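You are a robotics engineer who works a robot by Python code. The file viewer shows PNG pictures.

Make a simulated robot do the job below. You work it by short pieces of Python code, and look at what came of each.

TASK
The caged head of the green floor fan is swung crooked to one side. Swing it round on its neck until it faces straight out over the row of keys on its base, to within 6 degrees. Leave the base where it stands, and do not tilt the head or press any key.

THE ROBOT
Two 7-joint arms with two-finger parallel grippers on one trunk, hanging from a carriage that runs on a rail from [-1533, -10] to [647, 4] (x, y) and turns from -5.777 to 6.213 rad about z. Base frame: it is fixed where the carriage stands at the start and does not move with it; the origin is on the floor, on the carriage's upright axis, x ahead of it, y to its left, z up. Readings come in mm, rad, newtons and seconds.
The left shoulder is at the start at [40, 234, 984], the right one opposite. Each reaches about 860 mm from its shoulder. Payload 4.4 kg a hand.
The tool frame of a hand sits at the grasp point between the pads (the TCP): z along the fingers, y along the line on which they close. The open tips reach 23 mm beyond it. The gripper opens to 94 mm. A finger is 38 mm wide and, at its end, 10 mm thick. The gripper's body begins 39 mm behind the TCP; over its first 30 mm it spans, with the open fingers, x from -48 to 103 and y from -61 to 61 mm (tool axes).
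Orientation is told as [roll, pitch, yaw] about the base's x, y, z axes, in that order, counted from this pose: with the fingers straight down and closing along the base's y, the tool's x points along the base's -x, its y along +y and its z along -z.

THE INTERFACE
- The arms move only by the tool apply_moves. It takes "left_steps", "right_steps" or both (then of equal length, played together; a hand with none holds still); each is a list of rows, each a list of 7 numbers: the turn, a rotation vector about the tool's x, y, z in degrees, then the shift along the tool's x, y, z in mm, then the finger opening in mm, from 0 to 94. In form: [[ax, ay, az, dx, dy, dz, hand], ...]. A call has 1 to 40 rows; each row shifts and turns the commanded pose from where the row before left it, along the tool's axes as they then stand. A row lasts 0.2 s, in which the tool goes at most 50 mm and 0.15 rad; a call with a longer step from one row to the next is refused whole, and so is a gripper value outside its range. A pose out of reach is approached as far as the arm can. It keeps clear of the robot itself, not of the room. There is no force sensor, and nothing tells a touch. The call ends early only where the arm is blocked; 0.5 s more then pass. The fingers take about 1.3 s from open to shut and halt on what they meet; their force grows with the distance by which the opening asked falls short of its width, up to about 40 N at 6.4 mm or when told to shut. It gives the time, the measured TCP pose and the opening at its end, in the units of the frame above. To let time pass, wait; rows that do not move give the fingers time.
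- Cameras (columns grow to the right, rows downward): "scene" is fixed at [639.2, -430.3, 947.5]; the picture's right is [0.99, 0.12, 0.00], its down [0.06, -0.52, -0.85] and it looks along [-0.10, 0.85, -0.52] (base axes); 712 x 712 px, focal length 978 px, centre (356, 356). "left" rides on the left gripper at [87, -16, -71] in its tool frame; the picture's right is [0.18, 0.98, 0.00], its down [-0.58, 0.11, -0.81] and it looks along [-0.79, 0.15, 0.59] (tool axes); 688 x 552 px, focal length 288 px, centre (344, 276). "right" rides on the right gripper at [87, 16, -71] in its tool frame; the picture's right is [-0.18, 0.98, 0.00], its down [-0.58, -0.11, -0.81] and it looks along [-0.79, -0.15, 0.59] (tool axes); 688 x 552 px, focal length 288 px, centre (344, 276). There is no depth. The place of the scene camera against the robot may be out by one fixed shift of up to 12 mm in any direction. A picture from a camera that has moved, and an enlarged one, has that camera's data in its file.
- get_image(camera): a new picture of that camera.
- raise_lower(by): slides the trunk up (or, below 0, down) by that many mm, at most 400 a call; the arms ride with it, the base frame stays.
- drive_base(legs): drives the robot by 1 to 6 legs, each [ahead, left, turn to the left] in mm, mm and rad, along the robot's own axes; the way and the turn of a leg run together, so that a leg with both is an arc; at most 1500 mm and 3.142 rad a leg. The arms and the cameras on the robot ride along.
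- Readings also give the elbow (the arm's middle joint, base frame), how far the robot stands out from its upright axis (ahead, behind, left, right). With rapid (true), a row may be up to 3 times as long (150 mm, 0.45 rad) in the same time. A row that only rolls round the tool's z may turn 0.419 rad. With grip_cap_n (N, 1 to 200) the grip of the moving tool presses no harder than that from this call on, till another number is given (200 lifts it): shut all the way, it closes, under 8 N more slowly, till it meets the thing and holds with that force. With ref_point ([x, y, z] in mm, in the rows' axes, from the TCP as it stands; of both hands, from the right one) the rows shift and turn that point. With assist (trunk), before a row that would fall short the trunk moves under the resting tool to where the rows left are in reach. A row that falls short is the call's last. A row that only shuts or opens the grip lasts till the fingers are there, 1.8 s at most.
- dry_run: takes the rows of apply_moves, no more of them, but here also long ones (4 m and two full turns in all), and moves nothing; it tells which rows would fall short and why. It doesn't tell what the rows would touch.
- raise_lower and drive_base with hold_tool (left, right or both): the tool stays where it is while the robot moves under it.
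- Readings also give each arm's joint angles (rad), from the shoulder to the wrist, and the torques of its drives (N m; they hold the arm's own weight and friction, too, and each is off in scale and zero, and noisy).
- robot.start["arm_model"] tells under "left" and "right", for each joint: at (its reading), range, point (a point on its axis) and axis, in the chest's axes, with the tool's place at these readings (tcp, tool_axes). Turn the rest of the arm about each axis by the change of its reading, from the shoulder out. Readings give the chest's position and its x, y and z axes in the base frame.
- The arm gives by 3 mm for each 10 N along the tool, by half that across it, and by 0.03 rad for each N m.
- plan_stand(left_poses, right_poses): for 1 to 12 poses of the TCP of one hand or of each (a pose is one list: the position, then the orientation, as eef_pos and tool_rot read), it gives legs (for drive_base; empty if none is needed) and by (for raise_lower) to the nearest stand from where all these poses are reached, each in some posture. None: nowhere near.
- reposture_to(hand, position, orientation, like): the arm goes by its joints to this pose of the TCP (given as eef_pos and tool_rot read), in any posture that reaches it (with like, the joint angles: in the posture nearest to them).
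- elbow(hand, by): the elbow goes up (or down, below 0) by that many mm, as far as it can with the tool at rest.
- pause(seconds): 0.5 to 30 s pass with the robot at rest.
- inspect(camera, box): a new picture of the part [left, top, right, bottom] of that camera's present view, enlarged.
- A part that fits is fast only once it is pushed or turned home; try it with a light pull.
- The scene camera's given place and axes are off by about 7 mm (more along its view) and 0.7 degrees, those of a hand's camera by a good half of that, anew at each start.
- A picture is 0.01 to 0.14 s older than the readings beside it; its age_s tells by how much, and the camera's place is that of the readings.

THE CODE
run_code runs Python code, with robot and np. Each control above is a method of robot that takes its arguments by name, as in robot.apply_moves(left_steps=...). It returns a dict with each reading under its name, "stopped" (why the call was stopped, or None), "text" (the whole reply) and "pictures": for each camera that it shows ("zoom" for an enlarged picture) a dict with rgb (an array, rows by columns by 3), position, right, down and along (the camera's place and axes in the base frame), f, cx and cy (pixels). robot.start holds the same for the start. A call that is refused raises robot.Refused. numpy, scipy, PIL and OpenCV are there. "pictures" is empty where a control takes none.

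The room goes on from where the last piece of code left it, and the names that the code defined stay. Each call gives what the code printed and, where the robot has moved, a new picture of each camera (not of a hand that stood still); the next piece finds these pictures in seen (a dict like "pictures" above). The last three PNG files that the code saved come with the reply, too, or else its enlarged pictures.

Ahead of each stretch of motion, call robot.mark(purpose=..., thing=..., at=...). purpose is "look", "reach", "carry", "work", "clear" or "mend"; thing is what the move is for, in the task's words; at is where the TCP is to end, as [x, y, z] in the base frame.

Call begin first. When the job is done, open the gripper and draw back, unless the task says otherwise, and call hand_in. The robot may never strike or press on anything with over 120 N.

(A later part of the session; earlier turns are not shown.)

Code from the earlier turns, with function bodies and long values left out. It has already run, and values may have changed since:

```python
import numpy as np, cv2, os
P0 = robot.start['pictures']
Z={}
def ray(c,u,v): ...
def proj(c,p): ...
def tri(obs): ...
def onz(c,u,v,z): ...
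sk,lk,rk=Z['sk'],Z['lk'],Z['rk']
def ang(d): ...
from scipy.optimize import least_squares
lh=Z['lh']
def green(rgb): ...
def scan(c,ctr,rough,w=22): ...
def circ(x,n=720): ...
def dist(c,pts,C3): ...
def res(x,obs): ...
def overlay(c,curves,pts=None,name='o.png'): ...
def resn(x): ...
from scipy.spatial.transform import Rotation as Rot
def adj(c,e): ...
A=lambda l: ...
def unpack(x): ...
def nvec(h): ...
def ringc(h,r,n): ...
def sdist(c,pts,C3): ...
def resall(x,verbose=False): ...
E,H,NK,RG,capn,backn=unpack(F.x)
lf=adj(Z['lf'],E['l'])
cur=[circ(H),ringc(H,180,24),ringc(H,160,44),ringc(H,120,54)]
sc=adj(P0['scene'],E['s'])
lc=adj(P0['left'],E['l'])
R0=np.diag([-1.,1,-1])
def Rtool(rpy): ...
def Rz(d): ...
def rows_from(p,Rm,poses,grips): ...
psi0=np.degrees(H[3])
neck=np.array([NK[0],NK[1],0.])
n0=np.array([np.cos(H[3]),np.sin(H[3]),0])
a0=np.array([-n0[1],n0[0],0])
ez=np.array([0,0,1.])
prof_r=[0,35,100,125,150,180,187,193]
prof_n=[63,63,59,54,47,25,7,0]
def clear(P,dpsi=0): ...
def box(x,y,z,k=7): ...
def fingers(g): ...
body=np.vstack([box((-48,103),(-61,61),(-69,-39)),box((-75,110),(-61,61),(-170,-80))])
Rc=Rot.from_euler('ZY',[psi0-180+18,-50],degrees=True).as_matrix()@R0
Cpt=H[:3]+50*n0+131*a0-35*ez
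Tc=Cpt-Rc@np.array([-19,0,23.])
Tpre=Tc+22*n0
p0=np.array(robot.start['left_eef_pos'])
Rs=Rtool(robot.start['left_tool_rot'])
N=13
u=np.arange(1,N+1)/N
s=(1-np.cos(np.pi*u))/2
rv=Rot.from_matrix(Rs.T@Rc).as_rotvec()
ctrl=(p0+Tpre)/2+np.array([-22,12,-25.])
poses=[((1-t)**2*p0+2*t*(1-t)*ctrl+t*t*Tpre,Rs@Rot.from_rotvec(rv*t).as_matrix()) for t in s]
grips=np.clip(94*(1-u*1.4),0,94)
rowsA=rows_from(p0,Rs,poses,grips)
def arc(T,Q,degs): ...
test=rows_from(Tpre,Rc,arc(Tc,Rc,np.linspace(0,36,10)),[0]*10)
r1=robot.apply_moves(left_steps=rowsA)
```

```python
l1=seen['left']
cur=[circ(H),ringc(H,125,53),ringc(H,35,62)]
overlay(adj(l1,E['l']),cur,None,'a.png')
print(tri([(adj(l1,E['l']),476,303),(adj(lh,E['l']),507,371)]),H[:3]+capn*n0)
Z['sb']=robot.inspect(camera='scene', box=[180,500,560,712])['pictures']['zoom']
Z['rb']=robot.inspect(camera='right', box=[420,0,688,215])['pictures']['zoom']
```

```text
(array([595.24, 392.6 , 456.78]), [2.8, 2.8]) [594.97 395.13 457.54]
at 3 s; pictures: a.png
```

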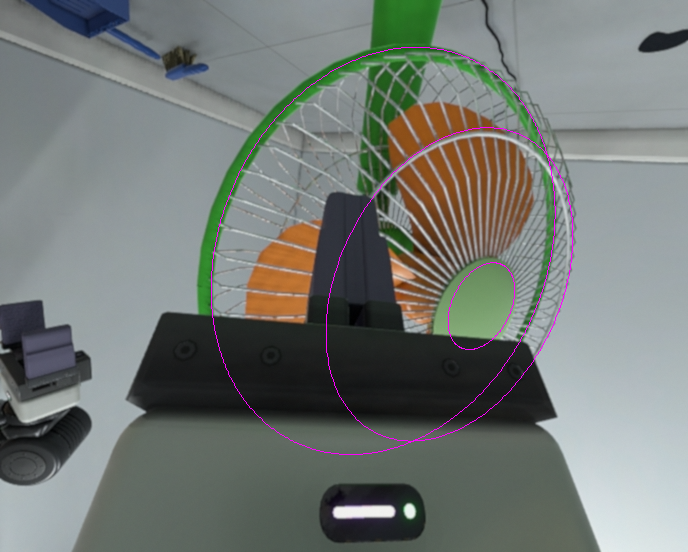

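```python
poses=[(Tc+d*n0,Rc) for d in (18,12,6,1)]+arc(Tc,Rc,[1.2,3,5,7,9,11,12.8,14])
rowsB=rows_from(Tpre,Rc,poses,[0]*len(poses))
cmd=poses[-1]
robot.mark(purpose='work',thing='caged head of the green floor fan',at=[float(v) for v in cmd[0]])
r2=robot.apply_moves(left_steps=rowsB)
print(r2['text']);print(cmd[0])
```

```text
time_s: 6.0
left_eef_pos: [451.1, 278.3, 422.7]
left_tool_rot: [-0.005, -0.871, -0.451]
left_grip_width: 0.0
left_joint angles: [-0.087, 0.457, -0.288, 1.501, 0.806, -0.469, -0.485]
left_joint torques: [6.32, 7.03, 3.09, 9.83, 0.28, 0.71, 0.02]
left_elbow: [41.3, 392.9, 643.8]
right_eef_pos: [444.6, -65.1, 600.6]
right_tool_rot: [-0.001, 0.0, -0.001]
right_grip_width: 94.0
right_joint angles: [0.431, 0.162, -0.691, 1.78, 0.428, -1.993, 0.791]
right_joint torques: [13.16, -1.57, 3.44, 6.24, -0.12, 0.06, -0.04]
right_elbow: [217.7, -277.6, 658.2]
left joints allow a turn about the tool's z of: [5.585, -2.793]
trunk travel left (down, up): [-121.0, 649.0]
robot x, y, heading: [3.1, 0.6, 0.0]
stands out: [498.0, 94.0, 466.0, 345.0]
chest position: [0.1, -0.5, 984.2]
chest axes: [[1.0, -0.0001, -0.0003], [0.0001, 1.0, -0.0001], [0.0003, 0.0001, 1.0]]
[452.84 278.38 422.77]
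at 6 s; pictures: scene, left
```

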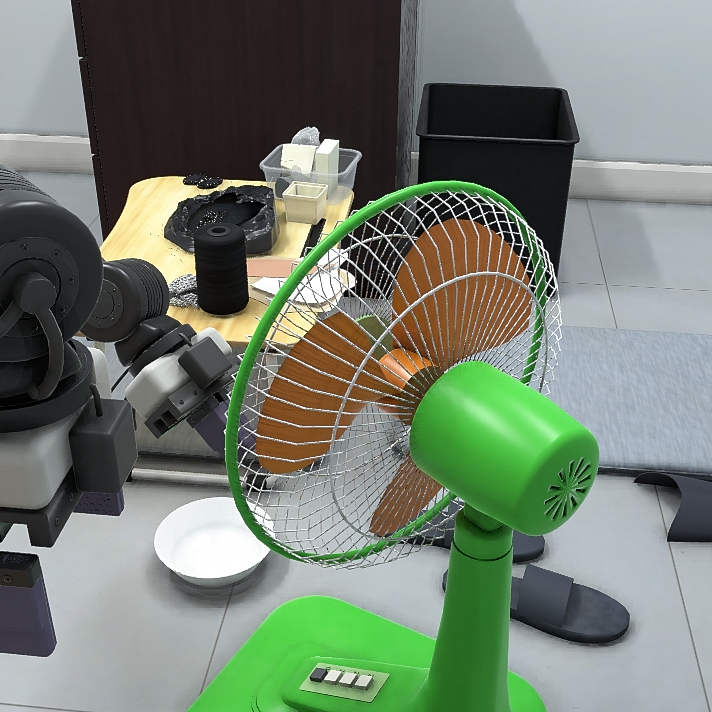

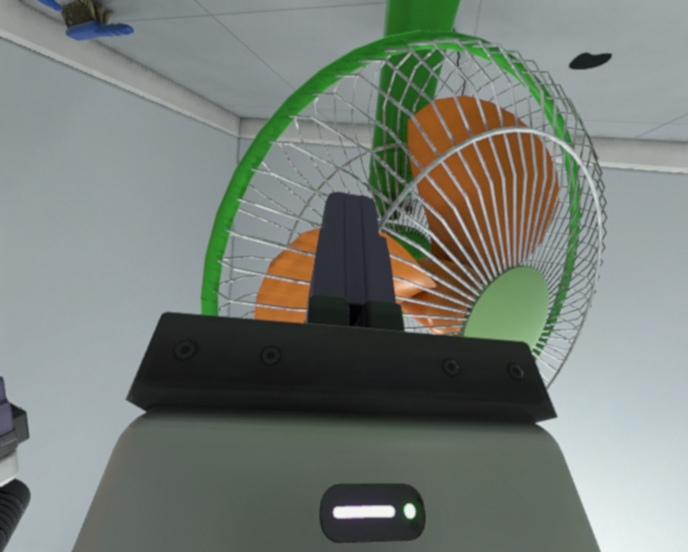

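```python
def headpose(d,tilt=0):
    h=H.copy();piv=neck+np.array([0,0,390.])
    Rt=Rot.from_rotvec(-a0*np.radians(tilt)).as_matrix()
    h[:3]=piv+Rz(d)@Rt@(H[:3]-piv);h[3]+=np.radians(d);h[4]+=np.radians(tilt);return h
def measure(guess):
    c=adj(robot.inspect(camera='scene',box=[200,160,640,600])['pictures']['zoom'],E['s'])
    G=green(c['rgb'])
    d=guess;t=0
    for it,w in enumerate((26,16,14)):
        uv=proj(c,circ(headpose(d,t),73));out=[]
        for i in range(72):
            tg=uv[i+1]-uv[i-1 if i else 71];nr=np.array([tg[1],-tg[0]])/np.linalg.norm(tg)
            ts=np.arange(-w,w,.5);pp=np.round(uv[i]+ts[:,None]*nr).astype(int).clip(0,711)
            m=G[pp[:,1],pp[:,0]]
            if m.sum()>14 and not m[:2].any() and not m[-2:].any() and np.ptp(ts[m])<22: out.append(uv[i]+nr*(ts[m].min()+ts[m].max())/2)
        out=np.array(out)
        f=least_squares(lambda x:sdist(c,out,circ(headpose(*x),240)),[d,t],loss='soft_l1');d,t=f.x
    ff=least_squares(lambda h:sdist(c,out,circ(np.r_[h,H[5]],240)),headpose(d,t)[:5],x_scale=[1,1,1,.005,.005],loss='soft_l1')
    print('swing',d,'tilt',t,'yaw',psi0+d,'rms',np.sqrt(np.mean(f.fun**2)),len(out),'| free fit',ff.x[:3]-headpose(d,t)[:3],np.degrees(ff.x[3:]))
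    h=headpose(d,t);overlay(c,[circ(h),ringc(h,*RG[3]),ringc(h,25,backn)],out,'a.png')
    k=robot.inspect(camera='scene', box=[285,610,405,712])['pictures']['zoom']
    g=lambda c:cv2.cvtColor(c['rgb'],cv2.COLOR_RGB2GRAY)
    for (u,v) in [(200,480),(470,526)]:
        T=g(sk)[v-60:v+60,u-70:u+70];m=cv2.matchTemplate(g(k),T,cv2.TM_CCOEFF_NORMED);_,mx,_,loc=cv2.minMaxLoc(m)
        print('key shift px (0.2 mm each)',loc[0]-(u-70),loc[1]-(v-60),round(mx,3))
    return d,t
d1,t1=measure(13)
```

```text
swing 13.517888079686285 tilt 0.12603325949321612 yaw 135.69645071790143 rms 0.8156295314093595 60 | free fit [-0.25  0.27  0.4 ] [135.76   0.08]
key shift px (0.2 mm each) 0 0 0.998
key shift px (0.2 mm each) 0 0 0.995
at 6 s; pictures: a.png
```

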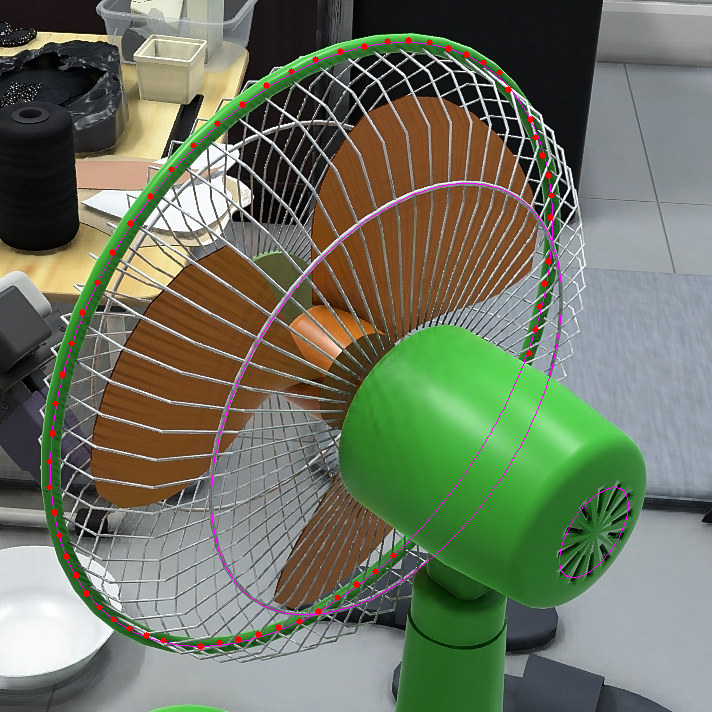

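```python
end=157.35-psi0+(14-d1)
N=11;u=np.arange(1,N+1)/N;w=np.minimum(np.minimum(u*N,(N+1-u*N)),2.5);s=np.cumsum(w)/w.sum()
poses=arc(Tc,Rc,14+(end-14)*s)
rowsC=rows_from(*cmd,poses,[0]*N)
cmd=poses[-1]
robot.mark(purpose='work',thing='caged head of the green floor fan',at=[float(v) for v in cmd[0]])
r3=robot.apply_moves(left_steps=rowsC)
print(r3['text']);print(cmd[0],end)
d2,t2=measure(35)
```

```text
time_s: 8.7
left_eef_pos: [456.2, 188.9, 424.1]
left_tool_rot: [-0.002, -0.868, -0.076]
left_grip_width: 0.0
left_joint angles: [-0.147, -0.119, 0.035, 1.555, 0.051, -0.546, -0.211]
left_joint torques: [5.9, -1.01, -1.01, 10.61, 0.19, 0.67, 0.02]
left_elbow: [16.9, 192.9, 613.9]
right_eef_pos: [444.9, -64.9, 600.7]
right_tool_rot: [-0.001, 0.0, -0.001]
right_grip_width: 94.0
right_joint angles: [0.431, 0.162, -0.691, 1.78, 0.428, -1.993, 0.791]
right_joint torques: [13.98, -1.91, 3.75, 6.29, -0.08, -0.06, -0.12]
right_elbow: [217.6, -274.3, 656.2]
left joints allow a turn about the tool's z of: [5.411, -0.175]
trunk travel left (down, up): [-121.0, 649.0]
robot x, y, heading: [3.1, 0.6, 0.0]
stands out: [499.0, 94.0, 298.0, 345.0]
chest position: [0.3, -0.4, 984.2]
chest axes: [[1.0, 0.0, -0.0001], [0.0, 1.0, 0.0], [0.0001, 0.0, 1.0]]
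[457.74 189.25 422.77] 35.65354928209857
swing 35.025738441934145 tilt 0.05045280693569971 yaw 157.2043010801493 rms 1.1607246468761951 43 | free fit [-0.86  0.94  0.64] [157.41   0.35]
key shift px (0.2 mm each) 0 0 0.998
key shift px (0.2 mm each) 0 0 0.994
at 9 s; pictures: scene, left, a.png
```

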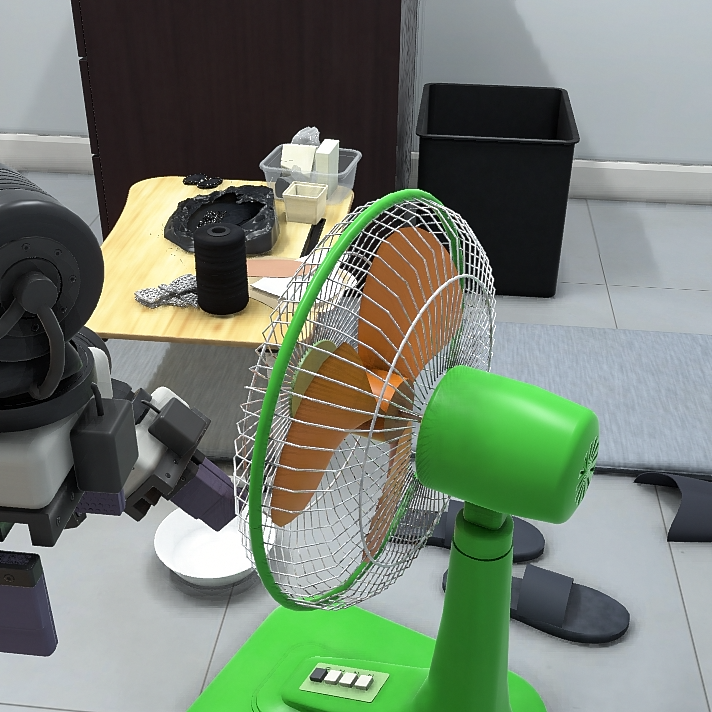

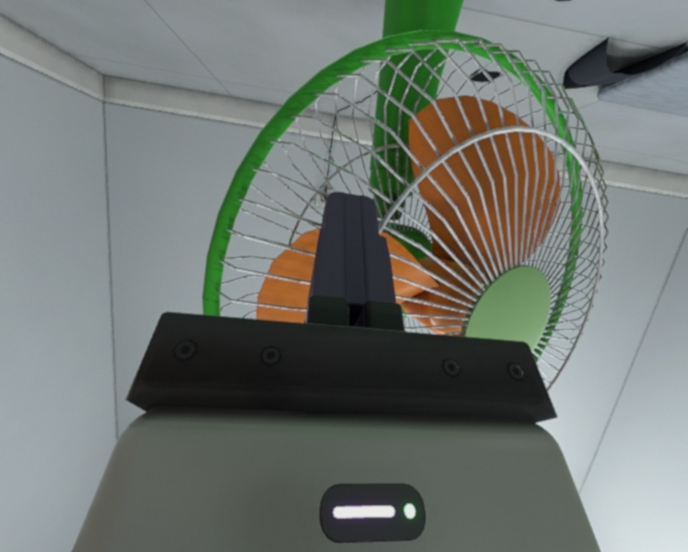

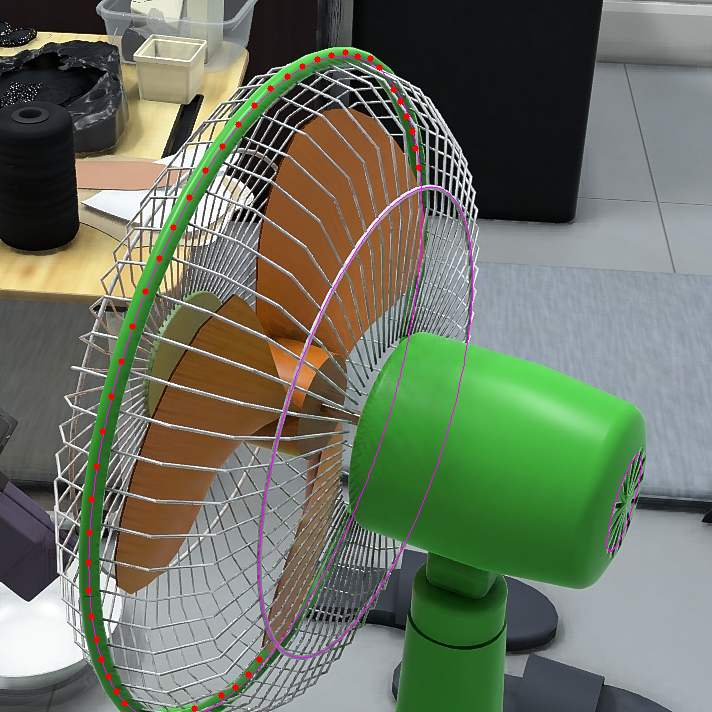

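```python
T,Q=cmd
goal=T+np.array([-105,15,70.])
N=7;u=np.arange(1,N+1)/N;s=(1-np.cos(np.pi*u))/2
poses=[(T+(goal-T)*t,Q) for t in s]
grips=[0,20,45,70,94,94,94]
rowsD=rows_from(T,Q,poses,grips)
dr=robot.dry_run(left_steps=rowsD)['text'];print(dr)
if 'every row is in reach' in dr:
    robot.mark(purpose='clear',thing='caged head of the green floor fan',at=[float(v) for v in goal])
    r4=robot.apply_moves(left_steps=rowsD)
    print(r4['text'])
    d3,t3=measure(35)
```

```text
every row is in reach
time_s: 10.6
left_eef_pos: [352.4, 203.5, 494.6]
left_tool_rot: [0.002, -0.873, -0.073]
left_grip_width: 93.7
left_joint angles: [-0.456, -0.103, 0.016, 2.009, 0.068, -0.686, -0.204]
left_joint torques: [0.87, -1.7, -0.64, 11.37, 0.09, 0.6, 0.02]
left_elbow: [-97.6, 197.9, 635.0]
right_eef_pos: [445.1, -64.7, 600.7]
right_tool_rot: [-0.001, 0.0, -0.001]
right_grip_width: 94.0
right_joint angles: [0.431, 0.162, -0.691, 1.78, 0.428, -1.993, 0.791]
right_joint torques: [13.63, -2.01, 3.7, 6.12, -0.1, -0.04, -0.04]
right_elbow: [219.6, -272.1, 655.2]
left joints allow a turn about the tool's z of: [5.411, -0.175]
trunk travel left (down, up): [-121.0, 649.0]
robot x, y, heading: [3.1, 0.6, 0.0]
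stands out: [499.0, 158.0, 297.0, 345.0]
chest position: [0.5, -0.3, 984.2]
chest axes: [[1.0, 0.0, 0.0001], [0.0, 1.0, 0.0001], [-0.0001, -0.0001, 1.0]]
swing 35.036384245394444 tilt 0.02772265776756109 yaw 157.21494688360957 rms 1.1884684419182112 43 | free fit [-0.65  0.7   0.72] [157.38   0.26]
key shift px (0.2 mm each) 0 0 0.998
key shift px (0.2 mm each) 0 0 0.995
at 11 s; pictures: scene, left, a.png
```

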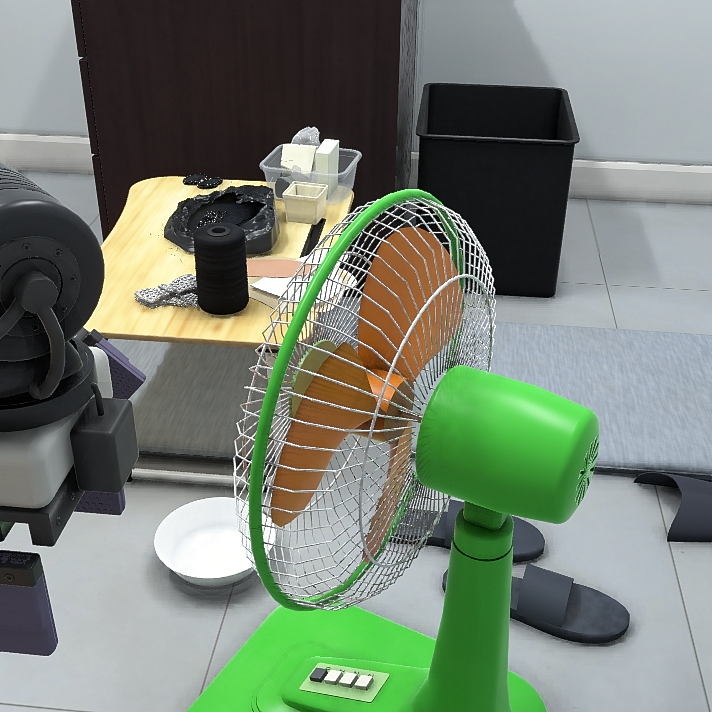

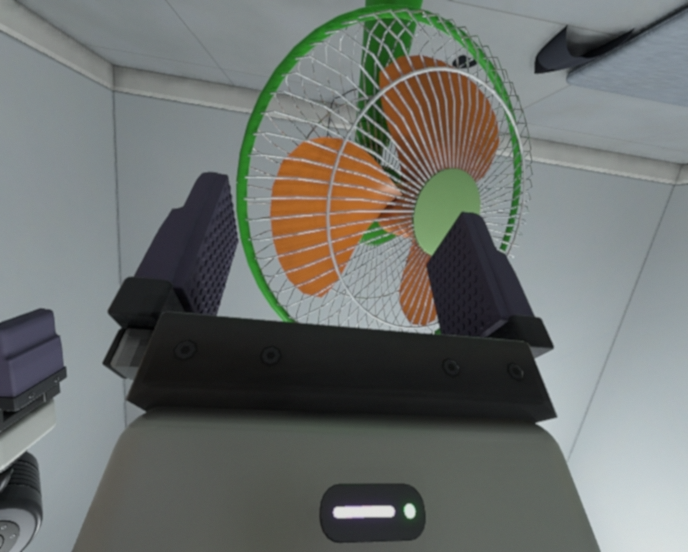

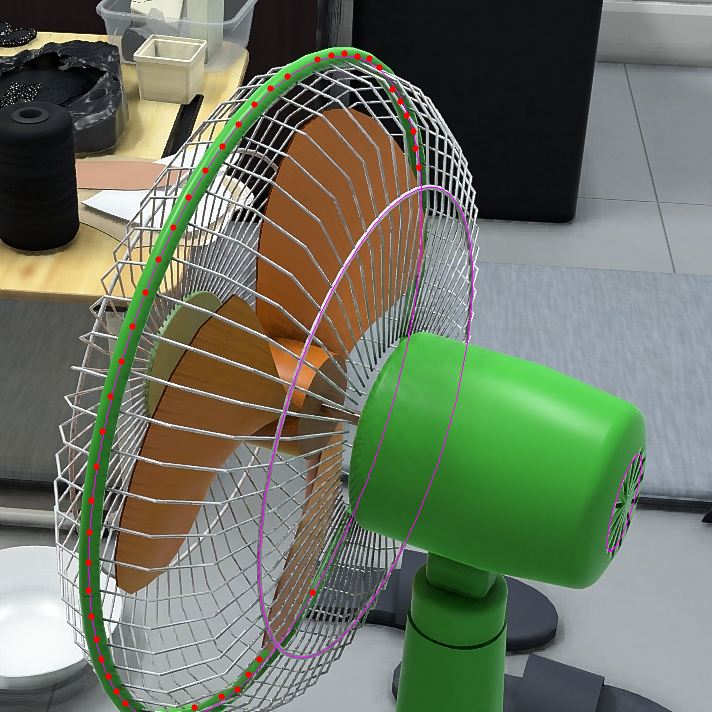

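Request:
hand_in()

```text
Handed in.
```

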